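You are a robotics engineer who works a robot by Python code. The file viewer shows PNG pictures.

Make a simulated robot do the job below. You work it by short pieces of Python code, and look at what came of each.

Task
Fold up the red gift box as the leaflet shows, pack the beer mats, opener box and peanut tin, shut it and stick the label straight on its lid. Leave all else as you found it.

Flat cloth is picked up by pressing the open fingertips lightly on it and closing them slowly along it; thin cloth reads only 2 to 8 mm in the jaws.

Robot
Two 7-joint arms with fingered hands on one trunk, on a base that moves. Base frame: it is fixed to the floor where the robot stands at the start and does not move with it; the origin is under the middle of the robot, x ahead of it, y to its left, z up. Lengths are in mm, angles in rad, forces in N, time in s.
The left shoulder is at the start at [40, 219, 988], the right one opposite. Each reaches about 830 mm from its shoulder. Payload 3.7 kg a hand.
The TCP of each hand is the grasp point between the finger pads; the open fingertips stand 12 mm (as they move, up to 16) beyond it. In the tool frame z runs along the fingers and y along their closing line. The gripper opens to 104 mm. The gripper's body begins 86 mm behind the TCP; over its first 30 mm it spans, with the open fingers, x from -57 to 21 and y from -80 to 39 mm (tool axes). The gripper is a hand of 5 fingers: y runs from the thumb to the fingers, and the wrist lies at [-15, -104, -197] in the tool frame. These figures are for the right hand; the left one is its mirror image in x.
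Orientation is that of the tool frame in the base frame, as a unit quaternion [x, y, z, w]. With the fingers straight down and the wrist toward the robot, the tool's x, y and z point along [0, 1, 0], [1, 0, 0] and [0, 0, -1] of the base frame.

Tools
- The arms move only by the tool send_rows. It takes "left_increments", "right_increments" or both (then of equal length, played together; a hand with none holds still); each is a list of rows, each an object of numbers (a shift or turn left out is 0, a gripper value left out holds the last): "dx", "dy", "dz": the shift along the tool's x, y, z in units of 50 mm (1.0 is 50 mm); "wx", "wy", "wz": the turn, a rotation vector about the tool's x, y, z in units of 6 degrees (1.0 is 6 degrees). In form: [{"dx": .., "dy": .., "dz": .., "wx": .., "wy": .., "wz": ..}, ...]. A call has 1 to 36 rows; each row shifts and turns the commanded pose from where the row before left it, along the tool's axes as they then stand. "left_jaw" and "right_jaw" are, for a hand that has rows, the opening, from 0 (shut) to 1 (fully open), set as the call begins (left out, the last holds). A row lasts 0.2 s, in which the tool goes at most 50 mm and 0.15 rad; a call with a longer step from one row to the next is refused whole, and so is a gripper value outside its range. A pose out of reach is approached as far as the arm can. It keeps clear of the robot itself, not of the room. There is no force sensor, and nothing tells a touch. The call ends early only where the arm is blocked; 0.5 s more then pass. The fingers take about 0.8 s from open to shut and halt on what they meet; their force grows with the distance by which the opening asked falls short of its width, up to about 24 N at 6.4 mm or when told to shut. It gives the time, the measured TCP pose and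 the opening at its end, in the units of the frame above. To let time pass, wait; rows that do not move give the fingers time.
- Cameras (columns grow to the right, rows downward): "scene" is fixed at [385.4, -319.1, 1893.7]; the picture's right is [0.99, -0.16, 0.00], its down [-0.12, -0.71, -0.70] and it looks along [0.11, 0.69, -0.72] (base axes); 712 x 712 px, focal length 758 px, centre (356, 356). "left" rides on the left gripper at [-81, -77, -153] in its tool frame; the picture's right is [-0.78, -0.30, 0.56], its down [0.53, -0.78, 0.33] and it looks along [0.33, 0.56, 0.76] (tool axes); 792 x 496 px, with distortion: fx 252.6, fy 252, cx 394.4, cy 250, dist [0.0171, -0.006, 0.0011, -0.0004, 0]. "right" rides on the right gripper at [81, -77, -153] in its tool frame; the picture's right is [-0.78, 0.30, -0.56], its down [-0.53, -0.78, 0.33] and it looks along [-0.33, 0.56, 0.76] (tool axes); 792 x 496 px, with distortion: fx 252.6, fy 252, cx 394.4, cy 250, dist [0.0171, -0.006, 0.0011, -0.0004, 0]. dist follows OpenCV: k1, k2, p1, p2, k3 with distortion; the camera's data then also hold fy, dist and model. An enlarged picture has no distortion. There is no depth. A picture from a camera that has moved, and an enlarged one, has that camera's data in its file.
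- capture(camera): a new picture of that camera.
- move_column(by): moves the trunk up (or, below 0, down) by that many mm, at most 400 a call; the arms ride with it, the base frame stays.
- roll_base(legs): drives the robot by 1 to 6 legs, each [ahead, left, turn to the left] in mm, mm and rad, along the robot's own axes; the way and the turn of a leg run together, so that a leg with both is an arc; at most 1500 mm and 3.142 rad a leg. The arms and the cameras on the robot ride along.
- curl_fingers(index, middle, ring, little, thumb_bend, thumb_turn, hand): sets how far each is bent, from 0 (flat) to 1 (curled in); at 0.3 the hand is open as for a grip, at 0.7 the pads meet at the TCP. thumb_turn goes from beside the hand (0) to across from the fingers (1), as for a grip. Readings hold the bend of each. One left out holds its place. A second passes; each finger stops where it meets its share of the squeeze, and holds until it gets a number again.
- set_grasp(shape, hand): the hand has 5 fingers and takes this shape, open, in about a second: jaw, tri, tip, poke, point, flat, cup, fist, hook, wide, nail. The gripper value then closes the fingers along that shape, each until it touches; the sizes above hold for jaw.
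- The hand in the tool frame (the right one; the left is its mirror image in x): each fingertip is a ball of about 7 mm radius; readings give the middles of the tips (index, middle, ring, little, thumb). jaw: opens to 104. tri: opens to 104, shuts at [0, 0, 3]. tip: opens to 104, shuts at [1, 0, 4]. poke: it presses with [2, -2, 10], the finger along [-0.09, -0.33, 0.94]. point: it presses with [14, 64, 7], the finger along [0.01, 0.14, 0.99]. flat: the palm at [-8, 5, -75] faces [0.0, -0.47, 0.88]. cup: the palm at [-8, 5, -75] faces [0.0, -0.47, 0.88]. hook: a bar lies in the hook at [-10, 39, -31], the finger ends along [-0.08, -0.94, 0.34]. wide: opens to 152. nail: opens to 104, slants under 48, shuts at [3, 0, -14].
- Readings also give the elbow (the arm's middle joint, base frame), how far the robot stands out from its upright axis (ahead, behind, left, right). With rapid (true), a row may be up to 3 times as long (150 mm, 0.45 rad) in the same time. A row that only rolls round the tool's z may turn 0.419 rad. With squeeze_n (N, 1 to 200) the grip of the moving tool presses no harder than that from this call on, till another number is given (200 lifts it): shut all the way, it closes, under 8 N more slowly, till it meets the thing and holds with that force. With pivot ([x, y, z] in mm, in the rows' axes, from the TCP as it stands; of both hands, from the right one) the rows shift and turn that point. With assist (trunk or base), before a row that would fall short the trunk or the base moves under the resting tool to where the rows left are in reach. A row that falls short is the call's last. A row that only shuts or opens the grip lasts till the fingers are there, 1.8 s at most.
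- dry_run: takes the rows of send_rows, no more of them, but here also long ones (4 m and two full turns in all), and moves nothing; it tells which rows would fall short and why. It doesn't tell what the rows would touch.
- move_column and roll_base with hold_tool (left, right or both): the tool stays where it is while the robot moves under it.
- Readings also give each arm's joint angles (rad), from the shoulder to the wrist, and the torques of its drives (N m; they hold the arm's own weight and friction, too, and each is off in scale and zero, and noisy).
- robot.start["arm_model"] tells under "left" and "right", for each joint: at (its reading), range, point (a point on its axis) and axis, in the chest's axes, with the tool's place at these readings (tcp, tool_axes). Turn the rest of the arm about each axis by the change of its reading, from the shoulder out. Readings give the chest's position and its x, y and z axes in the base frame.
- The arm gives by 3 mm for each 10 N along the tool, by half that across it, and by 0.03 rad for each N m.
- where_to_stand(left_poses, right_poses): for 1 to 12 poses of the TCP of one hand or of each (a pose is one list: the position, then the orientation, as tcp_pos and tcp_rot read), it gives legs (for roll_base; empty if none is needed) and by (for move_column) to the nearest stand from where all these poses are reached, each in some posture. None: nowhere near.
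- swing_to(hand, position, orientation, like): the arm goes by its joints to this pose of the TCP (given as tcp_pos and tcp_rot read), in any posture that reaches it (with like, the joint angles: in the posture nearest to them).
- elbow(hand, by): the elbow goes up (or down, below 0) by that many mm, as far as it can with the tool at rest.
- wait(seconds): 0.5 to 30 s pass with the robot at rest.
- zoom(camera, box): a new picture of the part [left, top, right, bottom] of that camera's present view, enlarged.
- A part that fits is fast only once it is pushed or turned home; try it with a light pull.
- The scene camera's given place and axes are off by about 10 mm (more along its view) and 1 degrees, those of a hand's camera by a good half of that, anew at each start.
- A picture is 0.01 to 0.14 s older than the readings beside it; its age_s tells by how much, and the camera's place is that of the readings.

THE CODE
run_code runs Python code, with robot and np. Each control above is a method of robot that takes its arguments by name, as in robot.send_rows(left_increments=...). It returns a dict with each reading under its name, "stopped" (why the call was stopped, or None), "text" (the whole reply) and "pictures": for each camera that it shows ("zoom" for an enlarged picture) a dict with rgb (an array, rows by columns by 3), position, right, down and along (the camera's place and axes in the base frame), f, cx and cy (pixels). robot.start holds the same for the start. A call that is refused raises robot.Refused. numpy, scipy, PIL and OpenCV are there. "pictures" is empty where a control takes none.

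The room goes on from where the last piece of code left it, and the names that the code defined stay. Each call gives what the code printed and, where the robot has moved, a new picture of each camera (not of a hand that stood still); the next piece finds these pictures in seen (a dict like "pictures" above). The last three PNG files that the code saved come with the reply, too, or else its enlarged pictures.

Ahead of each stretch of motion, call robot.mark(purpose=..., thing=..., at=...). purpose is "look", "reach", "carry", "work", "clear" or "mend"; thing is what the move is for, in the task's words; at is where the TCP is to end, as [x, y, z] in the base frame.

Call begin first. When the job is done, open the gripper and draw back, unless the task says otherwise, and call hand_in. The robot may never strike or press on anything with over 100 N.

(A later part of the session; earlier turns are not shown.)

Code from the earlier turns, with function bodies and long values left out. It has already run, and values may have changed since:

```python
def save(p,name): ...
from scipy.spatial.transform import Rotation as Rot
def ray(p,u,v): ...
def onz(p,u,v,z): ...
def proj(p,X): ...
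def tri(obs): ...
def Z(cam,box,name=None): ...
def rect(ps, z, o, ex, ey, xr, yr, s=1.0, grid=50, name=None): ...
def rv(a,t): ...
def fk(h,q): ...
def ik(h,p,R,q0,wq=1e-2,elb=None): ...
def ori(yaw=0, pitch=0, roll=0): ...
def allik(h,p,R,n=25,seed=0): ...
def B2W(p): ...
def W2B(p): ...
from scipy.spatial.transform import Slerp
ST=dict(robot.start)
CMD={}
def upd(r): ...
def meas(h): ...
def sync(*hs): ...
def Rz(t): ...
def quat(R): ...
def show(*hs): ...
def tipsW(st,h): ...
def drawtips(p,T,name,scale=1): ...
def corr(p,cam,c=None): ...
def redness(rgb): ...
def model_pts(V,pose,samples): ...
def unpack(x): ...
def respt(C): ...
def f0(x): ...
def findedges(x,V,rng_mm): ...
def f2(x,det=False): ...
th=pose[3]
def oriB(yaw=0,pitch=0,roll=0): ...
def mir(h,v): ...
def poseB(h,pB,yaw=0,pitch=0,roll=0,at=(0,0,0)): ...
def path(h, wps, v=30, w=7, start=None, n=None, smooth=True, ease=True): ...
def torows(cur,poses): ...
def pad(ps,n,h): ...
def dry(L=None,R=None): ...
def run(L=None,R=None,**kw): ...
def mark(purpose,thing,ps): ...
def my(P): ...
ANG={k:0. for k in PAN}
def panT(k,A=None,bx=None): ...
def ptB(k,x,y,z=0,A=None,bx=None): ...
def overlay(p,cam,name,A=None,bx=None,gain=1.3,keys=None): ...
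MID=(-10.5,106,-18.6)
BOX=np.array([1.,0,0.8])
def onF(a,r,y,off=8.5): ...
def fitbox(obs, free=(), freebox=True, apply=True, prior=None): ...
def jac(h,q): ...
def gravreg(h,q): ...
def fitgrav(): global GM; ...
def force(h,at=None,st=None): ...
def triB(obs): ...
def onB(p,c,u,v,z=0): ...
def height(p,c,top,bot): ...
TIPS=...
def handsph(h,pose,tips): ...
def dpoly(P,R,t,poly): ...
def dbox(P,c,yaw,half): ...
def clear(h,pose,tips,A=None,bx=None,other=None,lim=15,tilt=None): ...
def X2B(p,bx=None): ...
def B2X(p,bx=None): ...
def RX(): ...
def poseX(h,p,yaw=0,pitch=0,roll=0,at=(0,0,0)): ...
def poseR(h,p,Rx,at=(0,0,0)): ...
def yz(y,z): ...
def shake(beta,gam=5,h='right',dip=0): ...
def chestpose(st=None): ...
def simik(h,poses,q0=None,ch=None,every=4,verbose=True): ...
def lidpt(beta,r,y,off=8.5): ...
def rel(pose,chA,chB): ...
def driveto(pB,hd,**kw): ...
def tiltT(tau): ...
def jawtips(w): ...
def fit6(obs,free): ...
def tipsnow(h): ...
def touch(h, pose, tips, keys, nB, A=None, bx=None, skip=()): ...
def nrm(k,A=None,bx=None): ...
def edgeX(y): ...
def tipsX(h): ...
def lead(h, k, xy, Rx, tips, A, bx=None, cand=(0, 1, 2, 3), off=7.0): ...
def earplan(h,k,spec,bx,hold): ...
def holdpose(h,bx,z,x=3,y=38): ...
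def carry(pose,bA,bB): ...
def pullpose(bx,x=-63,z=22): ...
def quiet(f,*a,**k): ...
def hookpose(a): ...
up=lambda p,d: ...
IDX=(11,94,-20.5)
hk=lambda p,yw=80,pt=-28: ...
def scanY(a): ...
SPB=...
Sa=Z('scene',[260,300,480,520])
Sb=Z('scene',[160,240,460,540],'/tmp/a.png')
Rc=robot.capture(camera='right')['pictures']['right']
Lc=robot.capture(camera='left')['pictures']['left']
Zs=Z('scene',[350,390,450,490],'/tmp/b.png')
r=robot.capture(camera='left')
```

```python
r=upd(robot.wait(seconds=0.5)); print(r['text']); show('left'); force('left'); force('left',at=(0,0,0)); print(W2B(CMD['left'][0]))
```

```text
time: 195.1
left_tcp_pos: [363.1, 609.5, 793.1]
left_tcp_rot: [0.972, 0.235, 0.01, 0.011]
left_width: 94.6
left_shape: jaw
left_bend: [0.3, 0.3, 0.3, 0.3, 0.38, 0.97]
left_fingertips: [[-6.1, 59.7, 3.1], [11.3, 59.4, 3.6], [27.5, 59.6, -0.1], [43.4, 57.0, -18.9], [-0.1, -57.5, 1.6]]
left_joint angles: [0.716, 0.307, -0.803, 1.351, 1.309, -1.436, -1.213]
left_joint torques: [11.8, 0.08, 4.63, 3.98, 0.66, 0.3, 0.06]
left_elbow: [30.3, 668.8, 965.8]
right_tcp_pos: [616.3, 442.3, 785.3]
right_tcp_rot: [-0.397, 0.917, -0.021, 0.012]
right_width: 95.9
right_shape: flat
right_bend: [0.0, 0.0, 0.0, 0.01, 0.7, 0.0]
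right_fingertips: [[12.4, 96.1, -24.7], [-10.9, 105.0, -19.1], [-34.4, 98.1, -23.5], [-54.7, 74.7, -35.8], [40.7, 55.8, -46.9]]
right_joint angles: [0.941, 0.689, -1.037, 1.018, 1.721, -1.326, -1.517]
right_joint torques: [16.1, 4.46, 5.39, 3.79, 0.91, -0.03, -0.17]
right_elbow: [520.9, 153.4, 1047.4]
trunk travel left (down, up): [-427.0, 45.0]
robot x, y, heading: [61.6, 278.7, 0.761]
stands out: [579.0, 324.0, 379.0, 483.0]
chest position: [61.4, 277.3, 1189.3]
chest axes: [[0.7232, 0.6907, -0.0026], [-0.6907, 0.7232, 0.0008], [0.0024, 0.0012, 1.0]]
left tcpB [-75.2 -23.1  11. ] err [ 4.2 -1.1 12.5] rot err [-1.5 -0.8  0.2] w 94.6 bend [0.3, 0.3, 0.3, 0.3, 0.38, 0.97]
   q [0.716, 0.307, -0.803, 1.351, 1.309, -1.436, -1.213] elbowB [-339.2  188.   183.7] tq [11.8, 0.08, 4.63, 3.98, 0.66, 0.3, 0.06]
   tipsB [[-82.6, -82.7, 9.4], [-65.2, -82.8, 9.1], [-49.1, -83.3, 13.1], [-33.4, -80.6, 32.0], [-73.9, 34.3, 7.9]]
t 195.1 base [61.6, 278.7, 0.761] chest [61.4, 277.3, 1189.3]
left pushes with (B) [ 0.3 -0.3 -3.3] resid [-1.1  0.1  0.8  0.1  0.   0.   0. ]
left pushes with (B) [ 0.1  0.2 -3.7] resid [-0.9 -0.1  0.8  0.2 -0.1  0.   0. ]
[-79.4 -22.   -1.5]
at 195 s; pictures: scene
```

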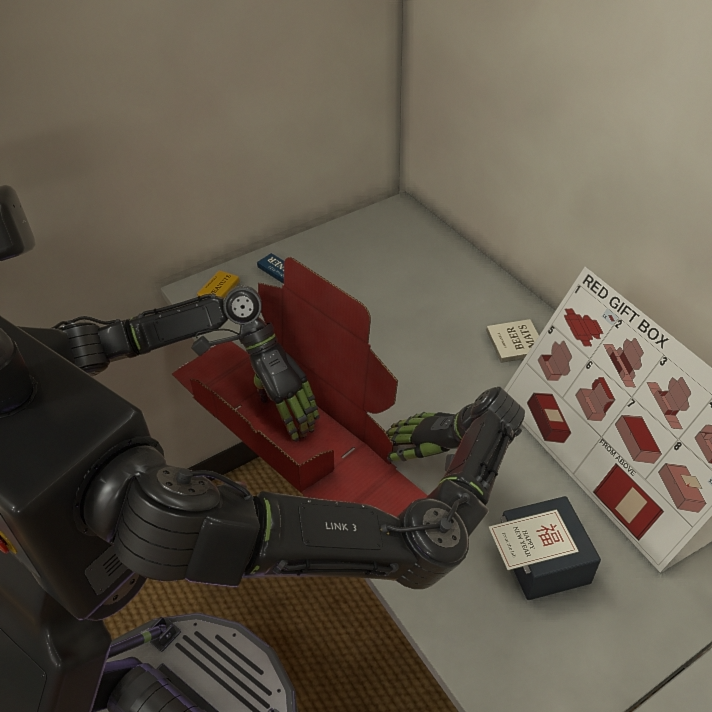

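```python
sync('left')
p,R=CMD['left']; L=[(p+[0,0,-d],R) for d in (3,6,8)]
mark('work','red gift box: hold the base down',L)
run(L=L); show('left'); force('left',at=(0,0,0))
SPB2=[(15,62,15,92,-2),(35,62,15,93,-3),(55,58,16,92,-5),(76,52,22,86,-10),(98,46,32,78,-17),(119,43,40,72,-22)]
hold=('left',meas('left'),'jaw')
WB=earplan('right','eBR',SPB2,BOX,hold)
for w in [CMD['right']]+WB: print(W2B(w[0]).round(1))
Rr=path('right',WB,v=25,w=5); dry(R=Rr)
```

```text
left tcpB [-73.1 -23.5   9.7] err [ 2.  -0.4  6.7] rot err [ 0.1 -0.4  0.1] w 94.4 bend [0.3, 0.3, 0.3, 0.3, 0.38, 0.97]
   q [0.719, 0.302, -0.805, 1.34, 1.304, -1.431, -1.216] elbowB [-336.9  184.8  185.4] tq [7.9, 0.7, 1.73, 0.79, -0.72, 0.18, -0.12]
   tipsB [[-80.5, -83.2, 7.9], [-64.0, -82.3, 7.6], [-46.9, -83.7, 11.8], [-31.4, -81.0, 30.9], [-73.8, 33.6, 7.6]]
t 196.3 base [61.5, 278.6, 0.761] chest [58.7, 276.2, 1188.9]
left pushes with (B) [  1.6  -0.4 -16.1] resid [-0.3 -0.7  0.6 -0.2 -0.1 -0.1  0. ]
15 tip0 on eBR at [  91. -179.] s=-1 | eBR/tip0:-0 sR/tip0:7 table/tip1:7 | hold: base/thumb:-4 table/thumb:-2
35 tip0 on eBR at [  91. -179.] s=-1 | eBR/tip0:-1 sR/tip1:7 table/tip1:9 | hold: base/thumb:-4 table/thumb:-2
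55 tip0 on eBR at [  92. -183.] s=-1 | eBR/tip0:-1 | hold: base/thumb:-4 table/thumb:-2
76 tip1 on eBR at [  98. -164.] s=-1 | eBR/tip1:-0 | hold: base/thumb:-4 table/thumb:-2
98 tip1 on eBR at [ 107. -163.] s=-1 | eFR/tip0:4 eBR/tip1:-1 | hold: base/thumb:-4 table/thumb:-2
119 tip1 on eBR at [ 112. -168.] s=-1 | eFR/f0:7 eBR/tip1:-1 | hold: base/thumb:-4 table/thumb:-2
[  68.9 -294.2    3.9]
[  43.5 -316.4   -0.4]
[  23.5 -313.1    3.7]
[   0.6 -305.4   10.5]
[ -27.  -295.2   27.6]
[ -46.2 -275.5   50.6]
[ -60.4 -252.4   64.9]
right 10 every row is in reach
right fingertips at the last pose, as now bent (base frame): [[441.0, 503.0, 832.0], [459.0, 521.0, 825.0], [482.0, 522.0, 833.0], [508.0, 513.0, 853.0], [421.0, 470.0, 870.0]]
at 197 s; pictures: scene, right
```

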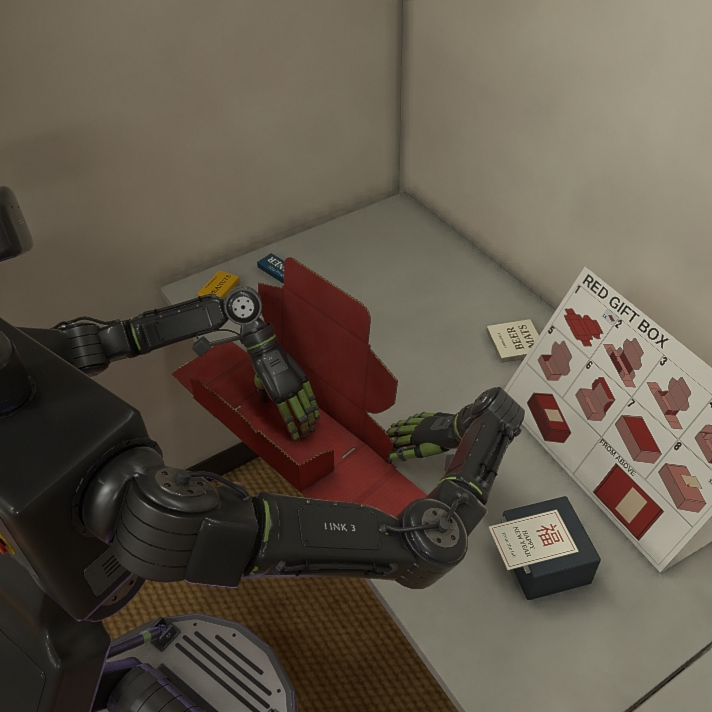

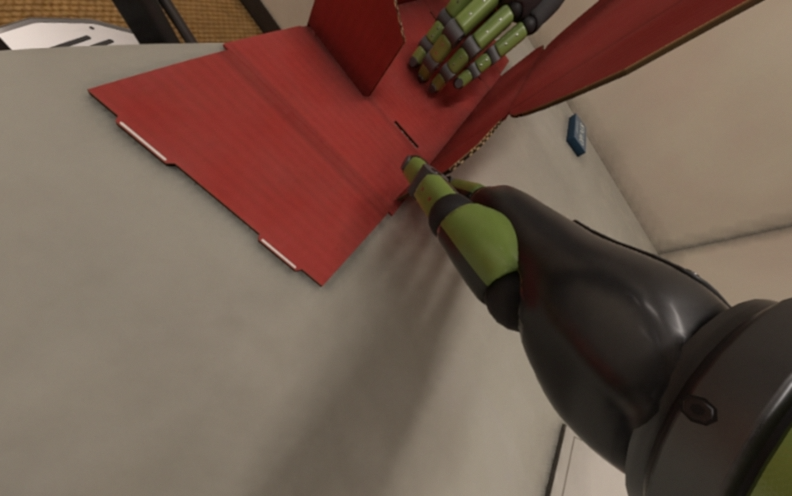

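```python
p,R=CMD['left']; L=[(p+[0,0,-d],R) for d in (4,7)]
Rr=[CMD['right']]+path('right',WB[:3],v=20,w=5)
mark('work','red gift box: back-right ear',Rr)
run(L=L,R=Rr); show(); force('left',at=(0,0,0)); force('right',at=IDX)
Sb=Z('scene',[260,300,480,520]); overlay(Sb,'scene','/tmp/a.png',A={**ANG,'eBR':55})
```

```text
left tcpB [-75.6 -24.3  10.1] err [-0.4 -1.2 14.1] rot err [-0.3 -0.6  0.3] w 95.2 bend [0.3, 0.3, 0.3, 0.3, 0.38, 0.96]
   q [0.716, 0.3, -0.801, 1.335, 1.309, -1.426, -1.223] elbowB [-336.9  183.7  185.5] tq [3.27, 2.13, -0.68, -1.29, -2.29, 0.8, -0.46]
   tipsB [[-82.8, -84.0, 8.7], [-66.2, -82.7, 7.9], [-49.3, -84.4, 12.8], [-33.8, -81.5, 31.9], [-75.0, 33.6, 7.3]]
right tcpB [   0.8 -302.2   11. ] err [0.2 3.2 0.5] rot err [ 0.4 -0.1  0.1] w 95.9 bend [0.0, 0.0, 0.0, 0.01, 0.7, 0.0]
   q [0.782, 0.915, -1.018, 1.478, 1.649, -1.152, -1.162] elbowB [-199.2 -565.9  266.1] tq [13.05, 5.14, 6.2, 3.66, 0.83, 0.34, -0.15]
   tipsB [[-28.0, -206.0, 30.3], [-6.5, -195.7, 21.5], [17.7, -198.2, 26.6], [41.5, -216.7, 40.8], [-49.5, -250.6, 53.1]]
t 199.3 base [61.5, 278.6, 0.761] chest [57.3, 272.5, 1190.2]
left pushes with (B) [  6.1  -2.  -29.6] resid [-0.9 -0.2  0.6  0.7 -0.1 -0.1 -0.1]
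right pushes with (B) [-0.7 -0.   0.1] resid [ 0.8 -0.2 -0.1  0.7 -0.2  0.1 -0.2]
at 199 s; pictures: scene, right, a.png
```

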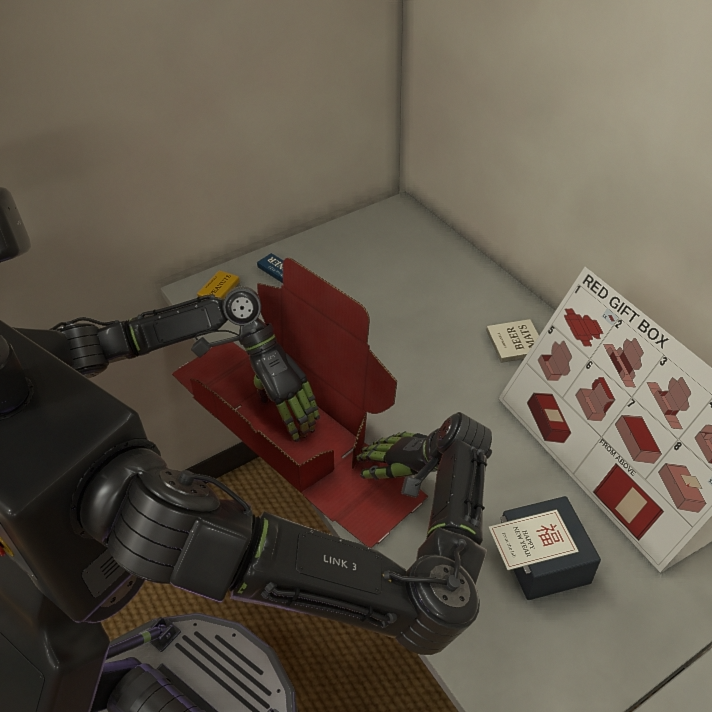

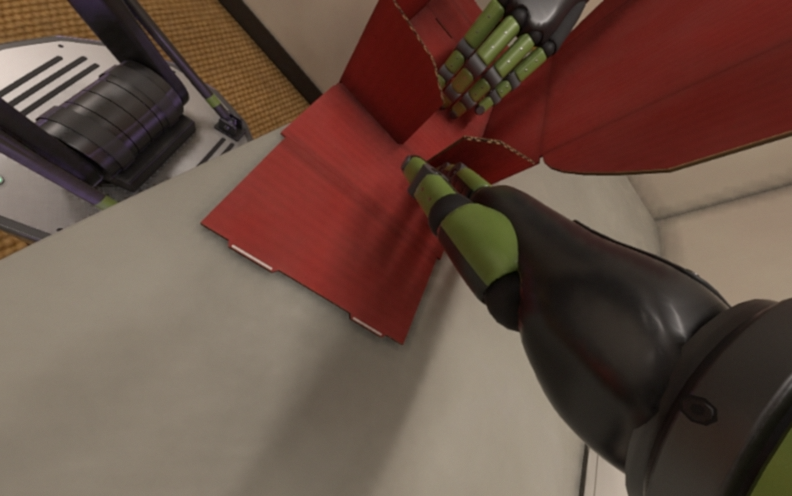

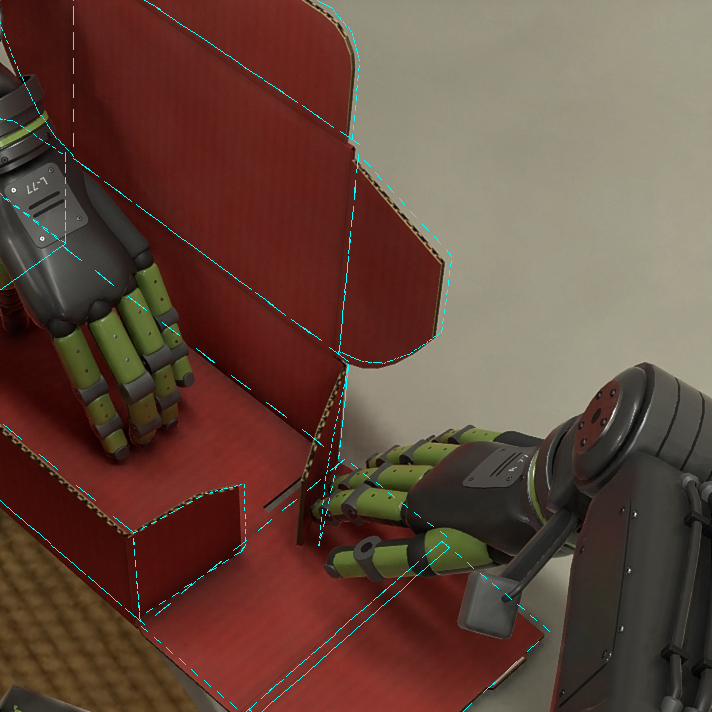

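```python
Rr=path('right',WB[3:],v=25,w=6)
mark('work','red gift box: back-right ear',Rr)
run(R=Rr); show(); force('left',at=(0,0,0)); force('right',at=MID)
Sb=Z('scene',[260,300,480,520]); overlay(Sb,'scene','/tmp/a.png',A={**ANG,'eBR':119})
```

```text
left tcpB [-75.6 -24.7   9.2] err [-0.4 -1.6 13.2] rot err [-0.3 -0.6  0.4] w 94.4 bend [0.3, 0.3, 0.3, 0.3, 0.38, 0.97]
   q [0.714, 0.3, -0.801, 1.333, 1.307, -1.424, -1.225] elbowB [-338.   181.2  187. ] tq [3.49, 1.77, -1.5, -1.34, -2.22, 0.62, -0.41]
   tipsB [[-82.7, -84.4, 7.8], [-65.4, -83.9, 6.2], [-49.2, -84.7, 11.9], [-33.7, -81.8, 31.0], [-74.7, 33.5, 6.4]]
right tcpB [ -62.8 -248.8   65. ] err [-2.4  3.6  0.1] rot err [ 0.3 -0.7  0.2] w 0.0 bend [0.0, 0.0, 0.0, 0.01, 0.7, 0.0]
   q [0.927, 0.852, -1.152, 1.904, 1.196, -1.351, -0.18] elbowB [-170.2 -541.1  278. ] tq [13.62, 4.11, 7.06, 3.6, 0.24, 0.73, -0.24]
   tipsB [[-56.7, -150.8, 53.1], [-33.3, -146.3, 45.5], [-11.2, -156.6, 51.1], [5.5, -177.1, 71.4], [-90.9, -173.6, 87.7]]
t 202.0 base [61.5, 278.7, 0.761] chest [57.8, 274.5, 1190.4]
left pushes with (B) [  5.2  -2.3 -29.8] resid [-0.2 -0.4  0.   0.6 -0.2 -0.1 -0.1]
right pushes with (B) [-1.8 -2.6  4.1] resid [ 0.3  0.4 -0.4  0.2 -0.3  0.1 -0.2]
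at 202 s; pictures: scene, right, a.png
```

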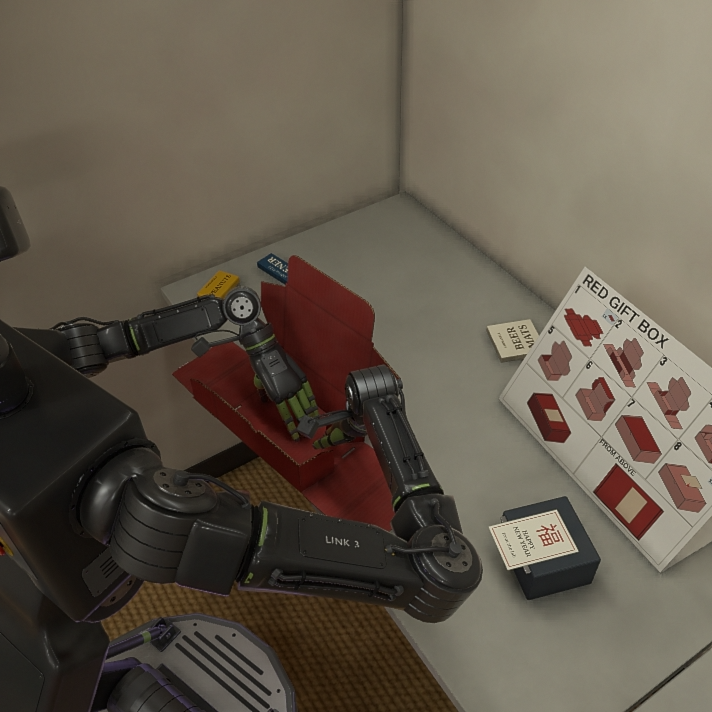

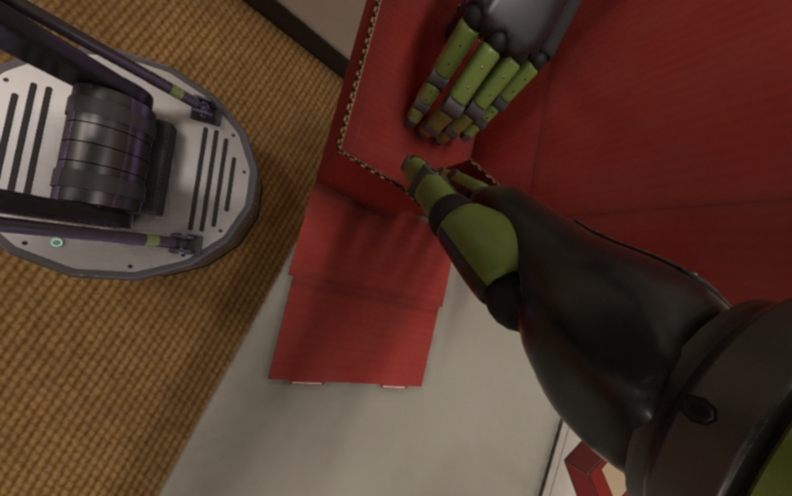

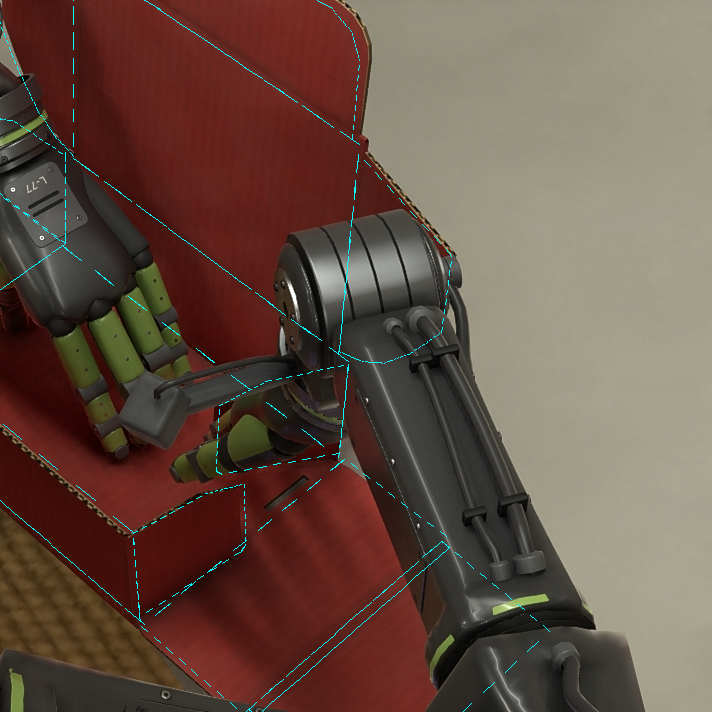

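```python
fitbox([(Sb,'scene','F',(-153,-116.5),(131,534)),(Sb,'scene','lid',(302.5,-109),(368,136)),(seen['right'],'right','iR',(-70.5,-277.6),(270,377)),(seen['right'],'right','iR',(70.5,-277.6),(421,385)),(Sb,'scene','eFR',(-135.4,-188.4),(243,486))],free=['B','F','eFR'])
ANG['eBR']=88; ANG['B']=83
holdR=holdpose('right',BOX,11)
hR=('right',holdR,'jaw')
print('hold',clear(*hR,lim=20))
SPFL=[(0,62,14,25,0),(25,62,14,36,0),(55,61,14,54,0),(75,59,14,72,-2),(97,57,14,88,-4),(121,54,14,100,-5)]
WFL=earplan('left','eFL',SPFL,BOX,hR)
q=simik('left',path('left',WFL,v=60,w=7),every=3)
ANG0=dict(ANG); ANG['eFL']=88
WBL=earplan('left','eBL',SPB,BOX,hR)
q=simik('left',path('left',WBL,v=60,w=7,start=WFL[-1]),q0=q,every=2)
ANG.update(ANG0)
```

```text
box [-77.5 -56.9   7.2] {'B': np.float64(80.6), 'F': np.float64(92.3), 'eFR': np.float64(82.7)} res [-0.2 -0.8  0.9  1.6 -0.1  0.2  1.  -0.7 -0.7  0.7]
hold base/tip1:-2 eFR/thumb:19 eBR/thumb:12 sR/thumb:13 table/tip1:-1
0 tip2 on eFL at [-92. 186.] s=-1 | eFL/tip2:-1 sL/tip1:5 | hold: base/tip1:-2 table/tip1:-1
25 tip1 on eFL at [-89. 173.] s=-1 | eFL/tip1:-1 sL/tip1:4 pL/tip2:9 | hold: base/tip1:-2 table/tip1:-1
55 tip1 on eFL at [-90. 177.] s=-1 | eFL/tip1:-0 sL/tip1:4 | hold: base/tip1:-2 table/tip1:-1
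75 tip1 on eFL at [-90. 175.] s=-1 | eFL/tip1:-1 sL/tip1:3 table/tip1:8 | hold: base/tip1:-2 table/tip1:-1
97 tip1 on eFL at [-90. 174.] s=-1 | base/tip1:3 eFL/tip1:-0 sL/tip1:3 table/tip1:5 | hold: base/tip1:-2 table/tip1:-1
121 tip1 on eFL at [-89. 177.] s=-1 | base/tip1:3 eFL/tip1:-1 table/tip1:5 | hold: base/tip1:-2 table/tip1:-1
   0 [0.62, 0.37, -0.79, 1.45, 1.28, -1.38, -1.16] e0.0 elb [-366.  195.  174.] wr [-92.  90. 190.]
   3 [0.21, 0.66, -0.65, 2.01, 1.09, -1.19, -0.72] e0.0 elb [-502.  247.  162.] wr [-241.  115.  189.]
   6 [-0.15, 0.82, -0.44, 2.23, 0.88, -1.02, -0.41] e0.0 elb [-595.  262.  186.] wr [-330.  137.  189.]
   9 [-0.42, 0.8, -0.2, 2.3, 0.68, -0.95, -0.14] e0.0 elb [-651.  247.  198.] wr [-373.  155.  190.]
   12 [-0.31, 0.89, -0.15, 2.15, 0.94, -0.93, -0.3] e0.0 elb [-625.  274.  212.] wr [-340.  211.  192.]
   15 [0.06, 0.86, -0.32, 1.86, 1.28, -1.11, -0.8] e0.0 elb [-551.  286.  201.] wr [-260.  254.  192.]
   18 [0.38, 0.75, -0.47, 1.6, 1.37, -1.37, -1.15] e0.0 elb [-474.  279.  195.] wr [-181.  264.  200.]
   21 [0.63, 0.59, -0.63, 1.37, 1.35, -1.57, -1.43] e0.0 elb [-399.  255.  201.] wr [-106.  235.  208.]
   22 [0.66, 0.56, -0.65, 1.34, 1.35, -1.59, -1.47] e0.0 elb [-388.  249.  202.] wr [-95. 226. 209.]
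0 f0 on eBL at [102. 192.] s=-2 | eBL/f0:-2 sL/tip0:8 table/tip1:5 | hold: base/tip1:-2 table/tip1:-1
15 tip0 on eBL at [ 91. 180.] s=-1 | eBL/tip0:-0 sL/tip0:7 table/tip1:7 | hold: base/tip1:-2 table/tip1:-1
35 tip0 on eBL at [ 91. 179.] s=-1 | eBL/tip0:-0 sL/tip1:7 table/tip1:9 | hold: base/tip1:-2 table/tip1:-1
55 tip0 on eBL at [ 92. 183.] s=-1 | eBL/tip0:-0 | hold: base/tip1:-2 table/tip1:-1
76 tip1 on eBL at [ 98. 164.] s=-1 | eBL/tip1:-0 | hold: base/tip1:-2 table/tip1:-1
98 tip1 on eBL at [107. 163.] s=-1 | eFL/tip0:5 eBL/tip1:-1 | hold: base/tip1:-2 table/tip1:-1
119 tip1 on eBL at [112. 168.] s=-1 | eFL/f0:3 eBL/tip1:-0 | hold: base/tip1:-2 table/tip1:-1
   0 [0.74, 0.51, -0.66, 1.16, 1.34, -1.59, -1.55] e0.0 elb [-364.  241.  212.] wr [-70. 245. 207.]
   2 [1.01, 0.35, -0.68, 0.52, 1.32, -1.56, -1.85] e0.0 elb [-290.  211.  263.] wr [-18. 300. 201.]
   4 [1.15, 0.25, -0.49, 0.13, 1.14, -1.51, -2.01] e2.9 elb [-258.  191.  301.] wr [-16. 322. 200.]
   6 [1.2, 0.24, -1.4, 0.06, 2.01, -1.57, -2.05] e28.0 elb [-253.  181.  300.] wr [-16. 319. 198.]
   8 [1.24, 0.21, -2.28, 0.06, 2.83, -1.6, -1.95] e59.6 elb [-252.  175.  296.] wr [ -7. 306. 204.]
   10 [1.27, 0.17, -2.35, 0.06, 2.83, -1.61, -1.8] e79.9 elb [-246.  165.  302.] wr [  7. 287. 216.]
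   12 [1.29, 0.12, -2.44, 0.06, 2.83, -1.62, -1.64] e95.7 elb [-237.  151.  309.] wr [ 24. 258. 230.]
   14 [1.32, 0.04, -2.53, 0.06, 2.83, -1.63, -1.46] e108.4 elb [-229.  130.  314.] wr [ 41. 218. 241.]
   15 [1.32, 0.02, -2.53, 0.06, 2.8, -1.64, -1.41] e111.1 elb [-227.  124.  315.] wr [ 46. 206. 244.]
at 202 s; pictures: none, as the robot has not moved
```

```python
TIPS['wide']=[[7,82,-9],[-11,85,-9],[-29,82,-13],[-47,68,-27],[0,-83,-14]]
def wallA(sd,a,b):
    A=dict(ANG); A['s'+sd]=a; A['p'+sd]=min(b/2+min(b/2,15),90); A['i'+sd]=b-A['p'+sd]; return A
def wallplan(h,spec,bx,hold,verbose=True):
    sg=1 if h=='left' else -1; sd='L' if sg>0 else 'R'; W=[]
    for a,b,x,y,yw,pt,tips in spec:
        A=wallA(sd,a,b); k='i'+sd
        p=lead(h,k,(x,sg*y),ori(-sg*yw,pt),tips,A,bx)
        p2,txt=touch(h,p,tips,[k],nrm(k,A,bx),A,bx)
        if float(txt.split('s=')[1])<-2: p=(p2[0]+Rz(th)@nrm(k,A,bx)*1.0,p2[1])
        if verbose: print(a,b,txt,'|',clear(h,p,tips,A,bx,lim=12,other=hold),'| hold:',clear(*hold,A,bx,lim=12))
        W.append(p)
    return W
ANG0=dict(ANG); ANG['eFL']=ANG['eBL']=88
SPW=[(0,0,-40,250,35,45,'wide'),(25,0,-35,250,42,42,'wide'),(50,0,-25,252,55,35,'wide'),(75,0,-12,256,72,25,'wide'),(91,0,-3,260,85,20,'wide'),(91,45,0,260,90,20,'wide'),(91,90,0,258,90,20,'wide')]
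WW=wallplan('left',SPW,BOX,hR); ANG.update(ANG0)
c0,R0c=chestpose(); b0=np.array([*ST['robot x, y, heading'][:2],0]); h0=ST['robot x, y, heading'][2]
def chestat(pB,hd,dz=0):
    b1=B2W([*pB,0]); b1[2]=0; Rr=Rz(th+np.radians(hd)-h0); return b1+Rr@(c0-b0)+[0,0,dz],Rr@R0c
def wristd(h,ps,ch):
    sh=ch[0]+ch[1]@np.array([40.6,216.8 if h=='left' else -216.8,1]); return np.array([np.linalg.norm(p+R@mir(h,[-15,-104,-197])-sh) for p,R in ps])
for pB,hd in [((-498,-170),15),((-480,-130),5),((-480,-100),0),((-490,-60),0),((-470,-120),0),((-470,-80),-5)]:
    ch=chestat(pB,hd); print(pB,hd,wristd('left',WFL,ch).round(),wristd('left',WBL,ch).round(),wristd('left',WW,ch).round(),wristd('right',[holdR],ch).round())
```

```text
0 0 f1 on iL at [-76. 257.] s=-18 | iL/f1:-1 | hold: base/tip1:-2 table/tip1:-1
25 0 f1 on iL at [-38. 273.] s=-5 | iL/f1:-1 | hold: base/tip1:-2 table/tip1:-1
50 0 tip0 on iL at [-28. 251.] s=-1 | iL/tip0:-0 | hold: base/tip1:-2 table/tip1:-1
75 0 tip0 on iL at [-18. 255.] s=-1 | iL/tip0:-0 | hold: base/tip1:-2 table/tip1:-1
91 0 tip1 on iL at [  2. 260.] s=-1 | iL/tip1:-0 | hold: base/tip1:-2 table/tip1:-1
91 45 tip1 on iL at [  5. 261.] s=-1 | iL/tip1:-1 | hold: base/tip1:-2 table/tip1:-1
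91 90 tip0 on iL at [-12. 257.] s=-1 | iL/tip0:-0 | hold: base/tip1:-2 table/tip1:-1
(-498, -170) 15 [284. 327. 391. 442. 481. 503.] [615. 606. 585. 555. 507. 467. 445.] [520. 489. 467. 469. 486. 493. 503.] [453.]
(-480, -130) 5 [246. 279. 335. 382. 420. 442.] [551. 542. 521. 491. 444. 404. 384.] [489. 449. 415. 407. 421. 429. 442.] [458.]
(-480, -100) 0 [233. 260. 312. 357. 395. 418.] [524. 515. 494. 465. 418. 379. 361.] [475. 429. 390. 378. 392. 403. 417.] [467.]
(-490, -60) 0 [232. 253. 303. 350. 391. 418.] [518. 509. 488. 460. 415. 381. 368.] [463. 411. 371. 363. 383. 399. 416.] [467.]
(-470, -120) 0 [235. 264. 315. 359. 394. 416.] [524. 515. 494. 464. 416. 376. 355.] [481. 438. 399. 384. 395. 402. 416.] [464.]
(-470, -80) -5 [224. 244. 289. 331. 367. 390.] [494. 485. 464. 435. 388. 350. 333.] [466. 415. 369. 350. 362. 373. 390.] [470.]
at 202 s; pictures: none, as the robot has not moved
```

```python
def sh(pose,d,bx=None): # shift in box axes
    bx=BOX if bx is None else bx
    return (pose[0]+Rz(th+np.radians(bx[2]))@np.array(d,float),pose[1])
def chk(h,ps,tips,other=None,lim=12,A=None,bx=None,every=1):
    for i,p in enumerate(ps):
        if i%every: continue
        o=None if other is None else (other[0],other[1][min(i,len(other[1])-1)] if isinstance(other[1],list) else other[1],other[2])
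        s=clear(h,p,tips,A,bx,other=o,lim=lim)
        if s: print('  ',h,i,s)
stand=((-485,-135),6); chB=chestat(*stand); chA=chestpose()
tR=rel(sh(holdR,[-10,-45,120]),chB,chA); tL=rel(sh(WFL[0],[-10,0,100]),chB,chA)
print(B2X(W2B(tR[0])),B2X(W2B(tL[0])), wristd('left',[tL],chA))
c=CMD['right']
Rr=path('right',[sh(c,[0,-35,28])+(50,),(sh(c,[-5,-40,70])[0],Slerp([0,1],Rot.from_matrix([c[1],tR[1]]))(0.3).as_matrix(),90),(sh(c,[-5,-20,90])[0],Slerp([0,1],Rot.from_matrix([c[1],tR[1]]))(0.6).as_matrix(),120),tR+(160,)],w=8)
m=meas('left')
Ll=[CMD['left']]*3+path('left',[sh(m,[0,0,8])+(40,),sh(m,[0,3,95])+(160,),tL+(200,)],w=8)
print(len(Rr),len(Ll))
chk('right',Rr,'flat',('left',Ll,'jaw'),lim=25); chk('left',Ll,'jaw',lim=20); dry(Ll,Rr)
```

```text
[-20.6 -50.9 131. ] [-251.6  196.5   93. ] [163.8]
15 40
   right 0 B/tip2:20 eFR/f0:7 eBR/f1:-7 dR/f3:18
   right 1 eFR/tip0:8 eBR/tip1:-1 dR/tip3:21
   right 2 eFR/tip0:18 eBR/tip1:7 dR/tip3:21
   right 3 eBR/tip1:12 dR/tip3:19
   right 4 dR/tip3:22
   right 12 other/tip1:6
   right 13 other/tip2:-9
   right 14 other/tip3:-14
   left 0 base/tip1:-8 B/palm:18 lid/wrist:18 dL/wrist:15 sL/thumb:19 table/thumb:-16
   left 1 base/tip1:-8 B/palm:18 lid/wrist:18 dL/wrist:15 sL/thumb:19 table/thumb:-16
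   left 2 base/tip1:-8 B/palm:18 lid/wrist:18 dL/wrist:15 sL/thumb:19 table/thumb:-16
   left 3 base/tip2:-8 B/palm:18 lid/wrist:19 dL/wrist:16 sL/thumb:19 table/thumb:-14
   left 4 base/thumb:-1 dL/wrist:20 table/thumb:1
   left 19 F/thumb:19 eFL/thumb:17
   left 20 F/thumb:19 eFL/thumb:15
   left 21 eFL/thumb:17
   left 26 F/tip0:17
   left 27 F/tip0:14
   left 28 F/tip0:12
   left 29 F/tip1:11 eFL/tip1:18
   left 30 F/tip1:13 eFL/tip1:15
   left 31 F/tip1:19 eFL/tip2:18
left 40 left hand would fall short: row 17, 18, 19, 20 (row 17: joint 4 at its end (1 is at the shoulder); short by 23.0 mm and 0.07 rad; the last pose is in reach with the trunk moved by -350.0 mm; with assist the robot looks for a place from which the rows are in reach)
left fingertips at the last pose, as now bent (base frame): [[115.0, 605.0, 872.0], [109.0, 621.0, 871.0], [105.0, 637.0, 875.0], [97.0, 651.0, 894.0], [3.0, 571.0, 874.0]]
right 15 every row is in reach
right fingertips at the last pose, as now bent (base frame): [[310.0, 585.0, 938.0], [320.0, 607.0, 930.0], [341.0, 618.0, 937.0], [372.0, 618.0, 950.0], [318.0, 537.0, 960.0]]
at 204 s; pictures: scene
```

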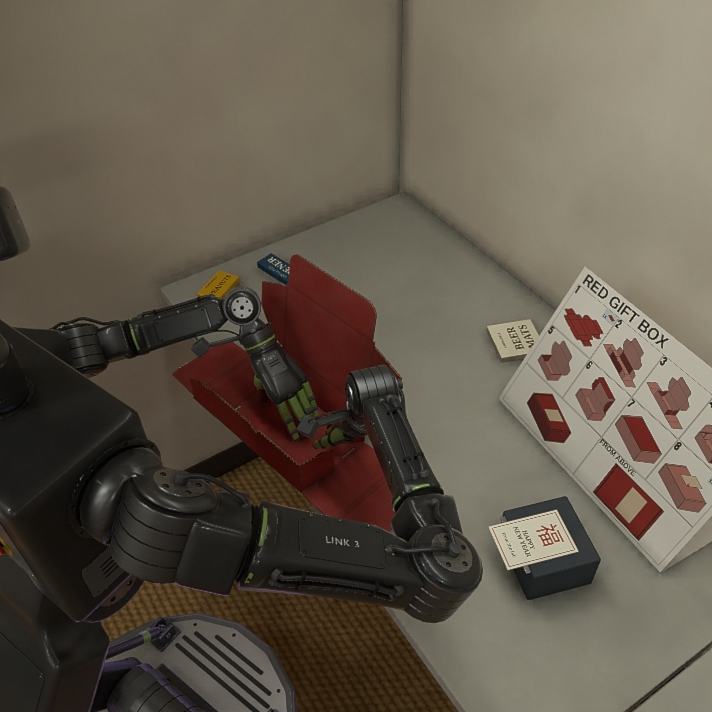

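```python
def mixR(a,b,t): return Slerp([0,1],Rot.from_matrix([a,b]))(t).as_matrix()
pL=poseX('left',[-165,300,35],-45,0,0)
tL=rel(pL,chB,chA); print(B2X(W2B(tL[0])), wristd('left',[tL],chA))
Rr=path('right',[sh(c,[0,-35,28])+(16,),(sh(c,[-5,-45,65])[0],mixR(c[1],tR[1],.35),16),(sh(c,[-5,-20,85])[0],mixR(c[1],tR[1],.7),14),tR+(22,)],w=7)
Ll=[CMD['left']]*2+path('left',[sh(m,[0,0,6])+(16,),sh(m,[0,5,95])+(40,),(poseX('left',[-25,170,112])[0],mixR(m[1],tL[1],.3),44),(poseX('left',[-95,265,90])[0],mixR(m[1],tL[1],.7),44),tL+(40,)],w=7)
print(len(Rr),len(Ll))
chk('right',Rr,'flat',('left',Ll,'jaw'),lim=25); chk('left',Ll,'jaw',lim=20); dry(Ll,Rr)
print(clear('left',tL,'flat',lim=40),'|',clear('left',pL,'flat',lim=40),'|',clear('right',tR,'wide',lim=40))
```

```text
[-236.9  302.4   35. ] [301.6]
17 20
   right 0 B/tip2:20 eFR/f0:6 eBR/f1:-10 dR/f3:18
   right 1 B/tip2:24 eFR/tip0:6 eBR/tip1:-6 dR/tip3:20
   right 2 eFR/tip0:12 eBR/tip1:4 dR/tip3:21
   right 3 eFR/tip0:25 eBR/tip1:9 dR/tip3:20
   right 4 eBR/tip1:25 dR/tip3:24
   left 0 base/tip1:-8 B/palm:18 lid/wrist:18 dL/wrist:15 sL/thumb:19 table/thumb:-16
   left 1 base/tip1:-8 B/palm:18 lid/wrist:18 dL/wrist:15 sL/thumb:19 table/thumb:-16
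   left 2 base/tip2:-7 B/palm:19 lid/wrist:20 dL/wrist:17 sL/thumb:19 table/thumb:-12
   left 3 base/thumb:2 table/thumb:4
left 20 every row is in reach
left fingertips at the last pose, as now bent (base frame): [[66.0, 680.0, 814.0], [66.0, 697.0, 813.0], [67.0, 714.0, 817.0], [64.0, 729.0, 836.0], [-51.0, 686.0, 816.0]]
right 17 every row is in reach
right fingertips at the last pose, as now bent (base frame): [[310.0, 585.0, 939.0], [317.0, 611.0, 939.0], [340.0, 619.0, 938.0], [372.0, 618.0, 950.0], [318.0, 537.0, 960.0]]
 | eFL/tip1:36 |
at 206 s; pictures: scene
```

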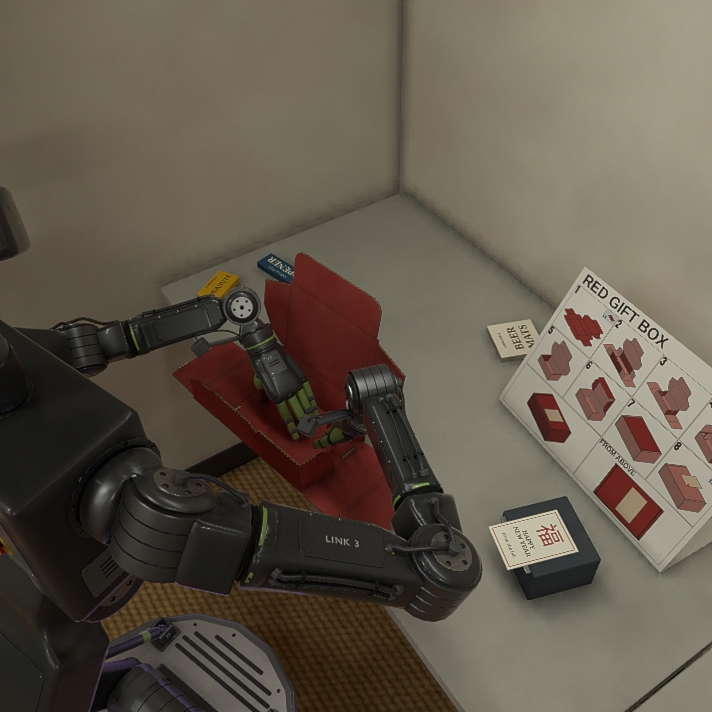

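```python
mark('clear','red gift box: let go of the right ears',Rr)
run(Ll,Rr)
robot.mark(purpose='reach',thing='red gift box: left ears',at=[round(float(a),1) for a in pL[0]])
upd(robot.set_grasp(shape='wide',hand='right')); print(ST['right_fingertips'],ST['right_bend'],ST['right_width'])
upd(robot.set_grasp(shape='flat',hand='left'))
driveto(stand[0],th+np.radians(stand[1])); show()
Sb=Z('scene',[160,240,460,540]); overlay(Sb,'scene','/tmp/a.png')
```

```text
[[5.9, 83.3, -14.9], [-11.3, 83.8, -13.4], [-28.1, 85.1, -16.9], [-46.9, 77.5, -37.4], [9.0, -74.3, -8.3]] [0.14, 0.15, 0.12, 0.0, 0.03, 0.78] 128.1
base at B [-490.2 -135.8] 6.123360186527743
left tcpB [-278.6  219.4   37.3] err [ 6.3 -0.2  2.3] rot err [ 0.2 -0.2 -0.1] w 0.0 bend [0.01, 0.0, 0.02, 0.03, 0.7, 0.0]
   q [-0.906, 0.869, 0.52, 2.264, 1.312, -0.935, -0.668] elbowB [-643.8  317.2  272.4] tq [-0.19, 5.9, 5.23, 3.94, 0.48, 0.65, 0.13]
   tipsB [[-211.9, 154.0, 58.5], [-188.1, 163.7, 56.5], [-184.6, 187.4, 57.1], [-188.2, 218.2, 69.1], [-256.9, 153.0, 83.9]]
right tcpB [ -77.9 -137.2  131. ] err [1.4 2.9 0. ] rot err [-0.  -0.1  0.5] w 151.6 bend [0.14, 0.16, 0.13, 0.0, 0.0, 1.0]
   q [0.995, 0.627, -1.079, 1.843, 1.489, -1.246, -0.565] elbowB [-177.3 -496.3  270.1] tq [14.39, 2.42, 7.08, 3.47, 0.5, 0.78, -0.15]
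   tipsB [[-95.4, -56.8, 146.3], [-78.4, -53.7, 145.1], [-63.5, -51.1, 148.3], [-43.4, -53.9, 169.2], [-66.1, -219.4, 146.5]]
t 215.4 base [52.4, 312.2, 0.605] chest [52.0, 312.6, 1189.2]
at 215 s; pictures: scene, right, left, a.png
```

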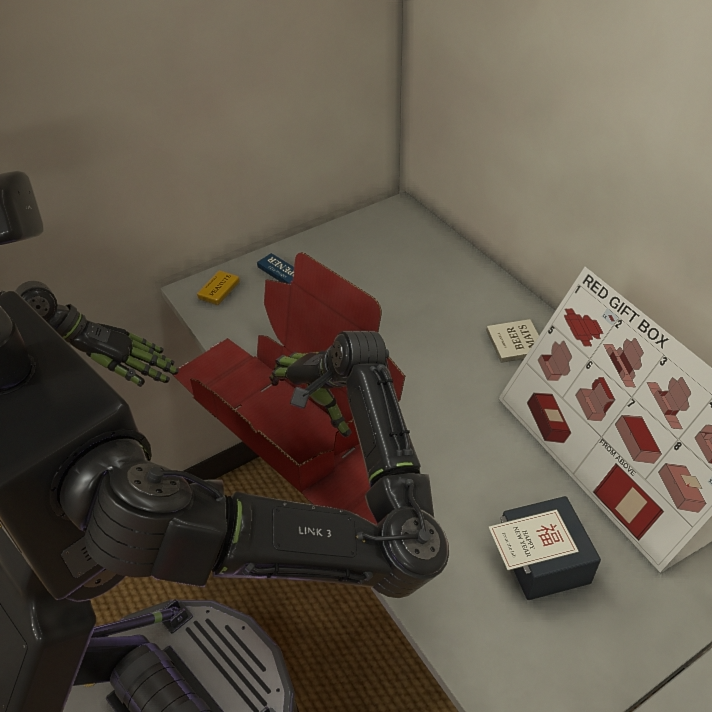

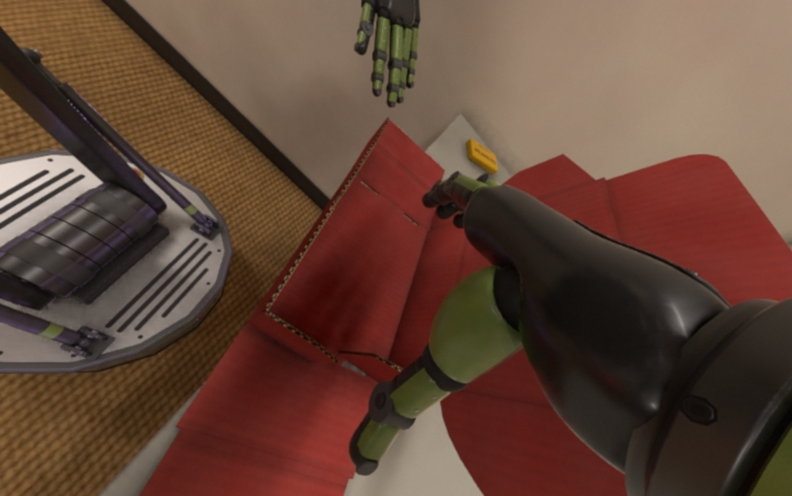

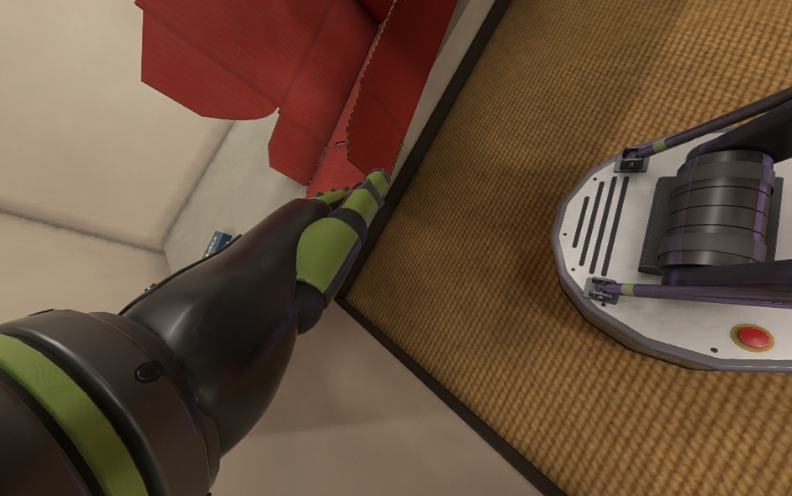

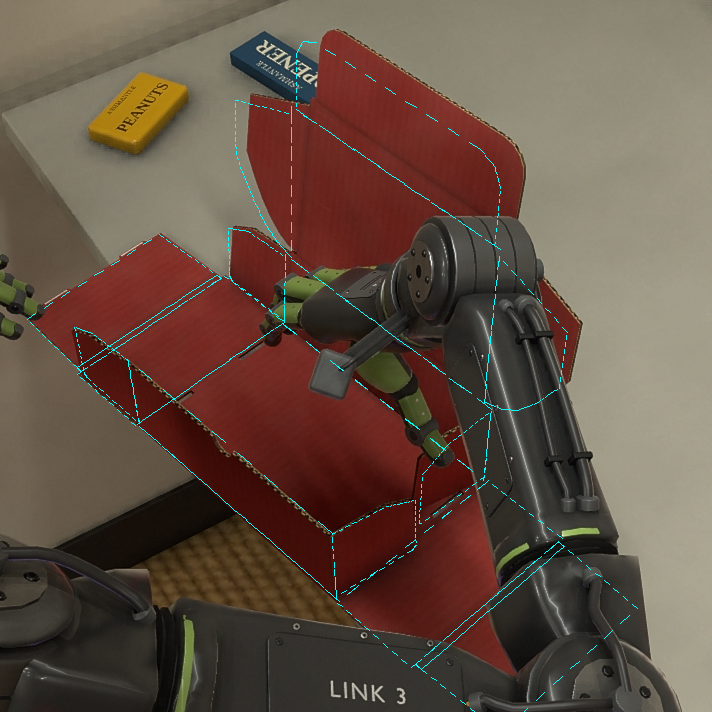

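```python
print(ST['right_fingertips']); TIPS['wide']=[list(t) for t in ST['right_fingertips']]
fitbox([(Sb,'scene','F',(-153,-116.5),(331,533)),(Sb,'scene','dL',(272,176.2),(251,95)),(Sb,'scene','dR',(272,-176.2),(582,322)),(Sb,'scene','iL',(70.5,277.6),(161,234)),(Sb,'scene','iL',(-70.5,277.6),(27,320)),(Sb,'scene','eBL',(135.2,188.4),(233,227)),(Sb,'scene','eFR',(-135.4,-188.4),(413,500)),(Sb,'scene','eBR',(135.2,-188.4),(419,458)),(Sb,'scene','eFL',(-135.4,188.4),(76,328))],free=['B','F','eFR','eBR'])
overlay(Sb,'scene','/tmp/a.png')
sync('left')
holdR=holdpose('right',BOX,11,x=5,y=34); hR=('right',holdR,'jaw'); print(clear(*hR,lim=25))
WFL=earplan('left','eFL',SPFL,BOX,hR)
Rr=path('right',[sh(holdR,[0,3,85])+(18,),sh(holdR,[0,0,8])+(24,)])
Ll=path('left',[sh(WFL[0],[-22,8,12])+(18,),sh(WFL[0],[-7,0,0])+(10,)],w=5)
chk('right',Rr,'jaw',lim=20); chk('left',Ll,'flat',lim=15); dry(Ll+path('left',WFL,start=Ll[-1],v=25),Rr)
```

```text
[[6.4, 82.0, -15.3], [-10.9, 82.7, -14.1], [-26.0, 83.3, -17.3], [-45.6, 77.8, -38.1], [-0.5, -83.1, -15.4]]
box [-77.7 -57.4   7.2] {'B': np.float64(78.2), 'F': np.float64(91.6), 'eFR': np.float64(83.3), 'eBR': np.float64(95.7)} res [ 0.8  0.9 -0.  -0.9  0.5  1.  -0.7  0.1  0.2 -1.1 -0.3 -0.1  0.3 -0.3 -0.2  0.2 -0.4 -0.2]
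base/tip1:-2 B/tip3:25 eFR/thumb:23 eBR/thumb:9 sR/thumb:17 table/tip1:-1
0 tip2 on eFL at [-92. 186.] s=-1 | eFL/tip2:-0 sL/tip1:5 | hold: base/tip1:-2 eBR/thumb:9 table/tip1:-1
25 tip1 on eFL at [-89. 173.] s=-1 | eFL/tip1:-0 sL/tip1:4 pL/tip2:9 | hold: base/tip1:-2 eBR/thumb:9 table/tip1:-1
55 tip1 on eFL at [-90. 177.] s=-1 | eFL/tip1:-0 sL/tip1:4 | hold: base/tip1:-2 eBR/thumb:9 table/tip1:-1
75 tip1 on eFL at [-90. 175.] s=-1 | eFL/tip1:-1 sL/tip1:4 table/tip1:9 | hold: base/tip1:-2 eBR/thumb:9 table/tip1:-1
97 tip1 on eFL at [-90. 174.] s=-1 | base/tip1:4 eFL/tip1:-0 sL/tip1:4 table/tip1:6 | hold: base/tip1:-2 eBR/thumb:9 table/tip1:-1
121 tip1 on eFL at [-89. 177.] s=-1 | base/tip1:3 eFL/tip1:-0 table/tip1:5 | hold: base/tip1:-2 eBR/thumb:9 table/tip1:-1
   right 4 eBR/thumb:14
   right 5 eBR/thumb:11
   right 6 eBR/thumb:8
   right 7 base/tip1:6 eBR/thumb:7 table/tip1:7
   left 8 eFL/tip2:11
   left 9 eFL/tip2:6 sL/tip1:10
left 23 every row is in reach
left fingertips at the last pose, as now bent (base frame): [[280.0, 643.0, 797.0], [306.0, 641.0, 794.0], [320.0, 661.0, 796.0], [332.0, 689.0, 809.0], [241.0, 661.0, 826.0]]
right 8 every row is in reach
right fingertips at the last pose, as now bent (base frame): [[348.0, 620.0, 817.0], [362.0, 631.0, 816.0], [375.0, 640.0, 819.0], [393.0, 647.0, 840.0], [451.0, 490.0, 817.0]]
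at 215 s; pictures: scene, a.png
```

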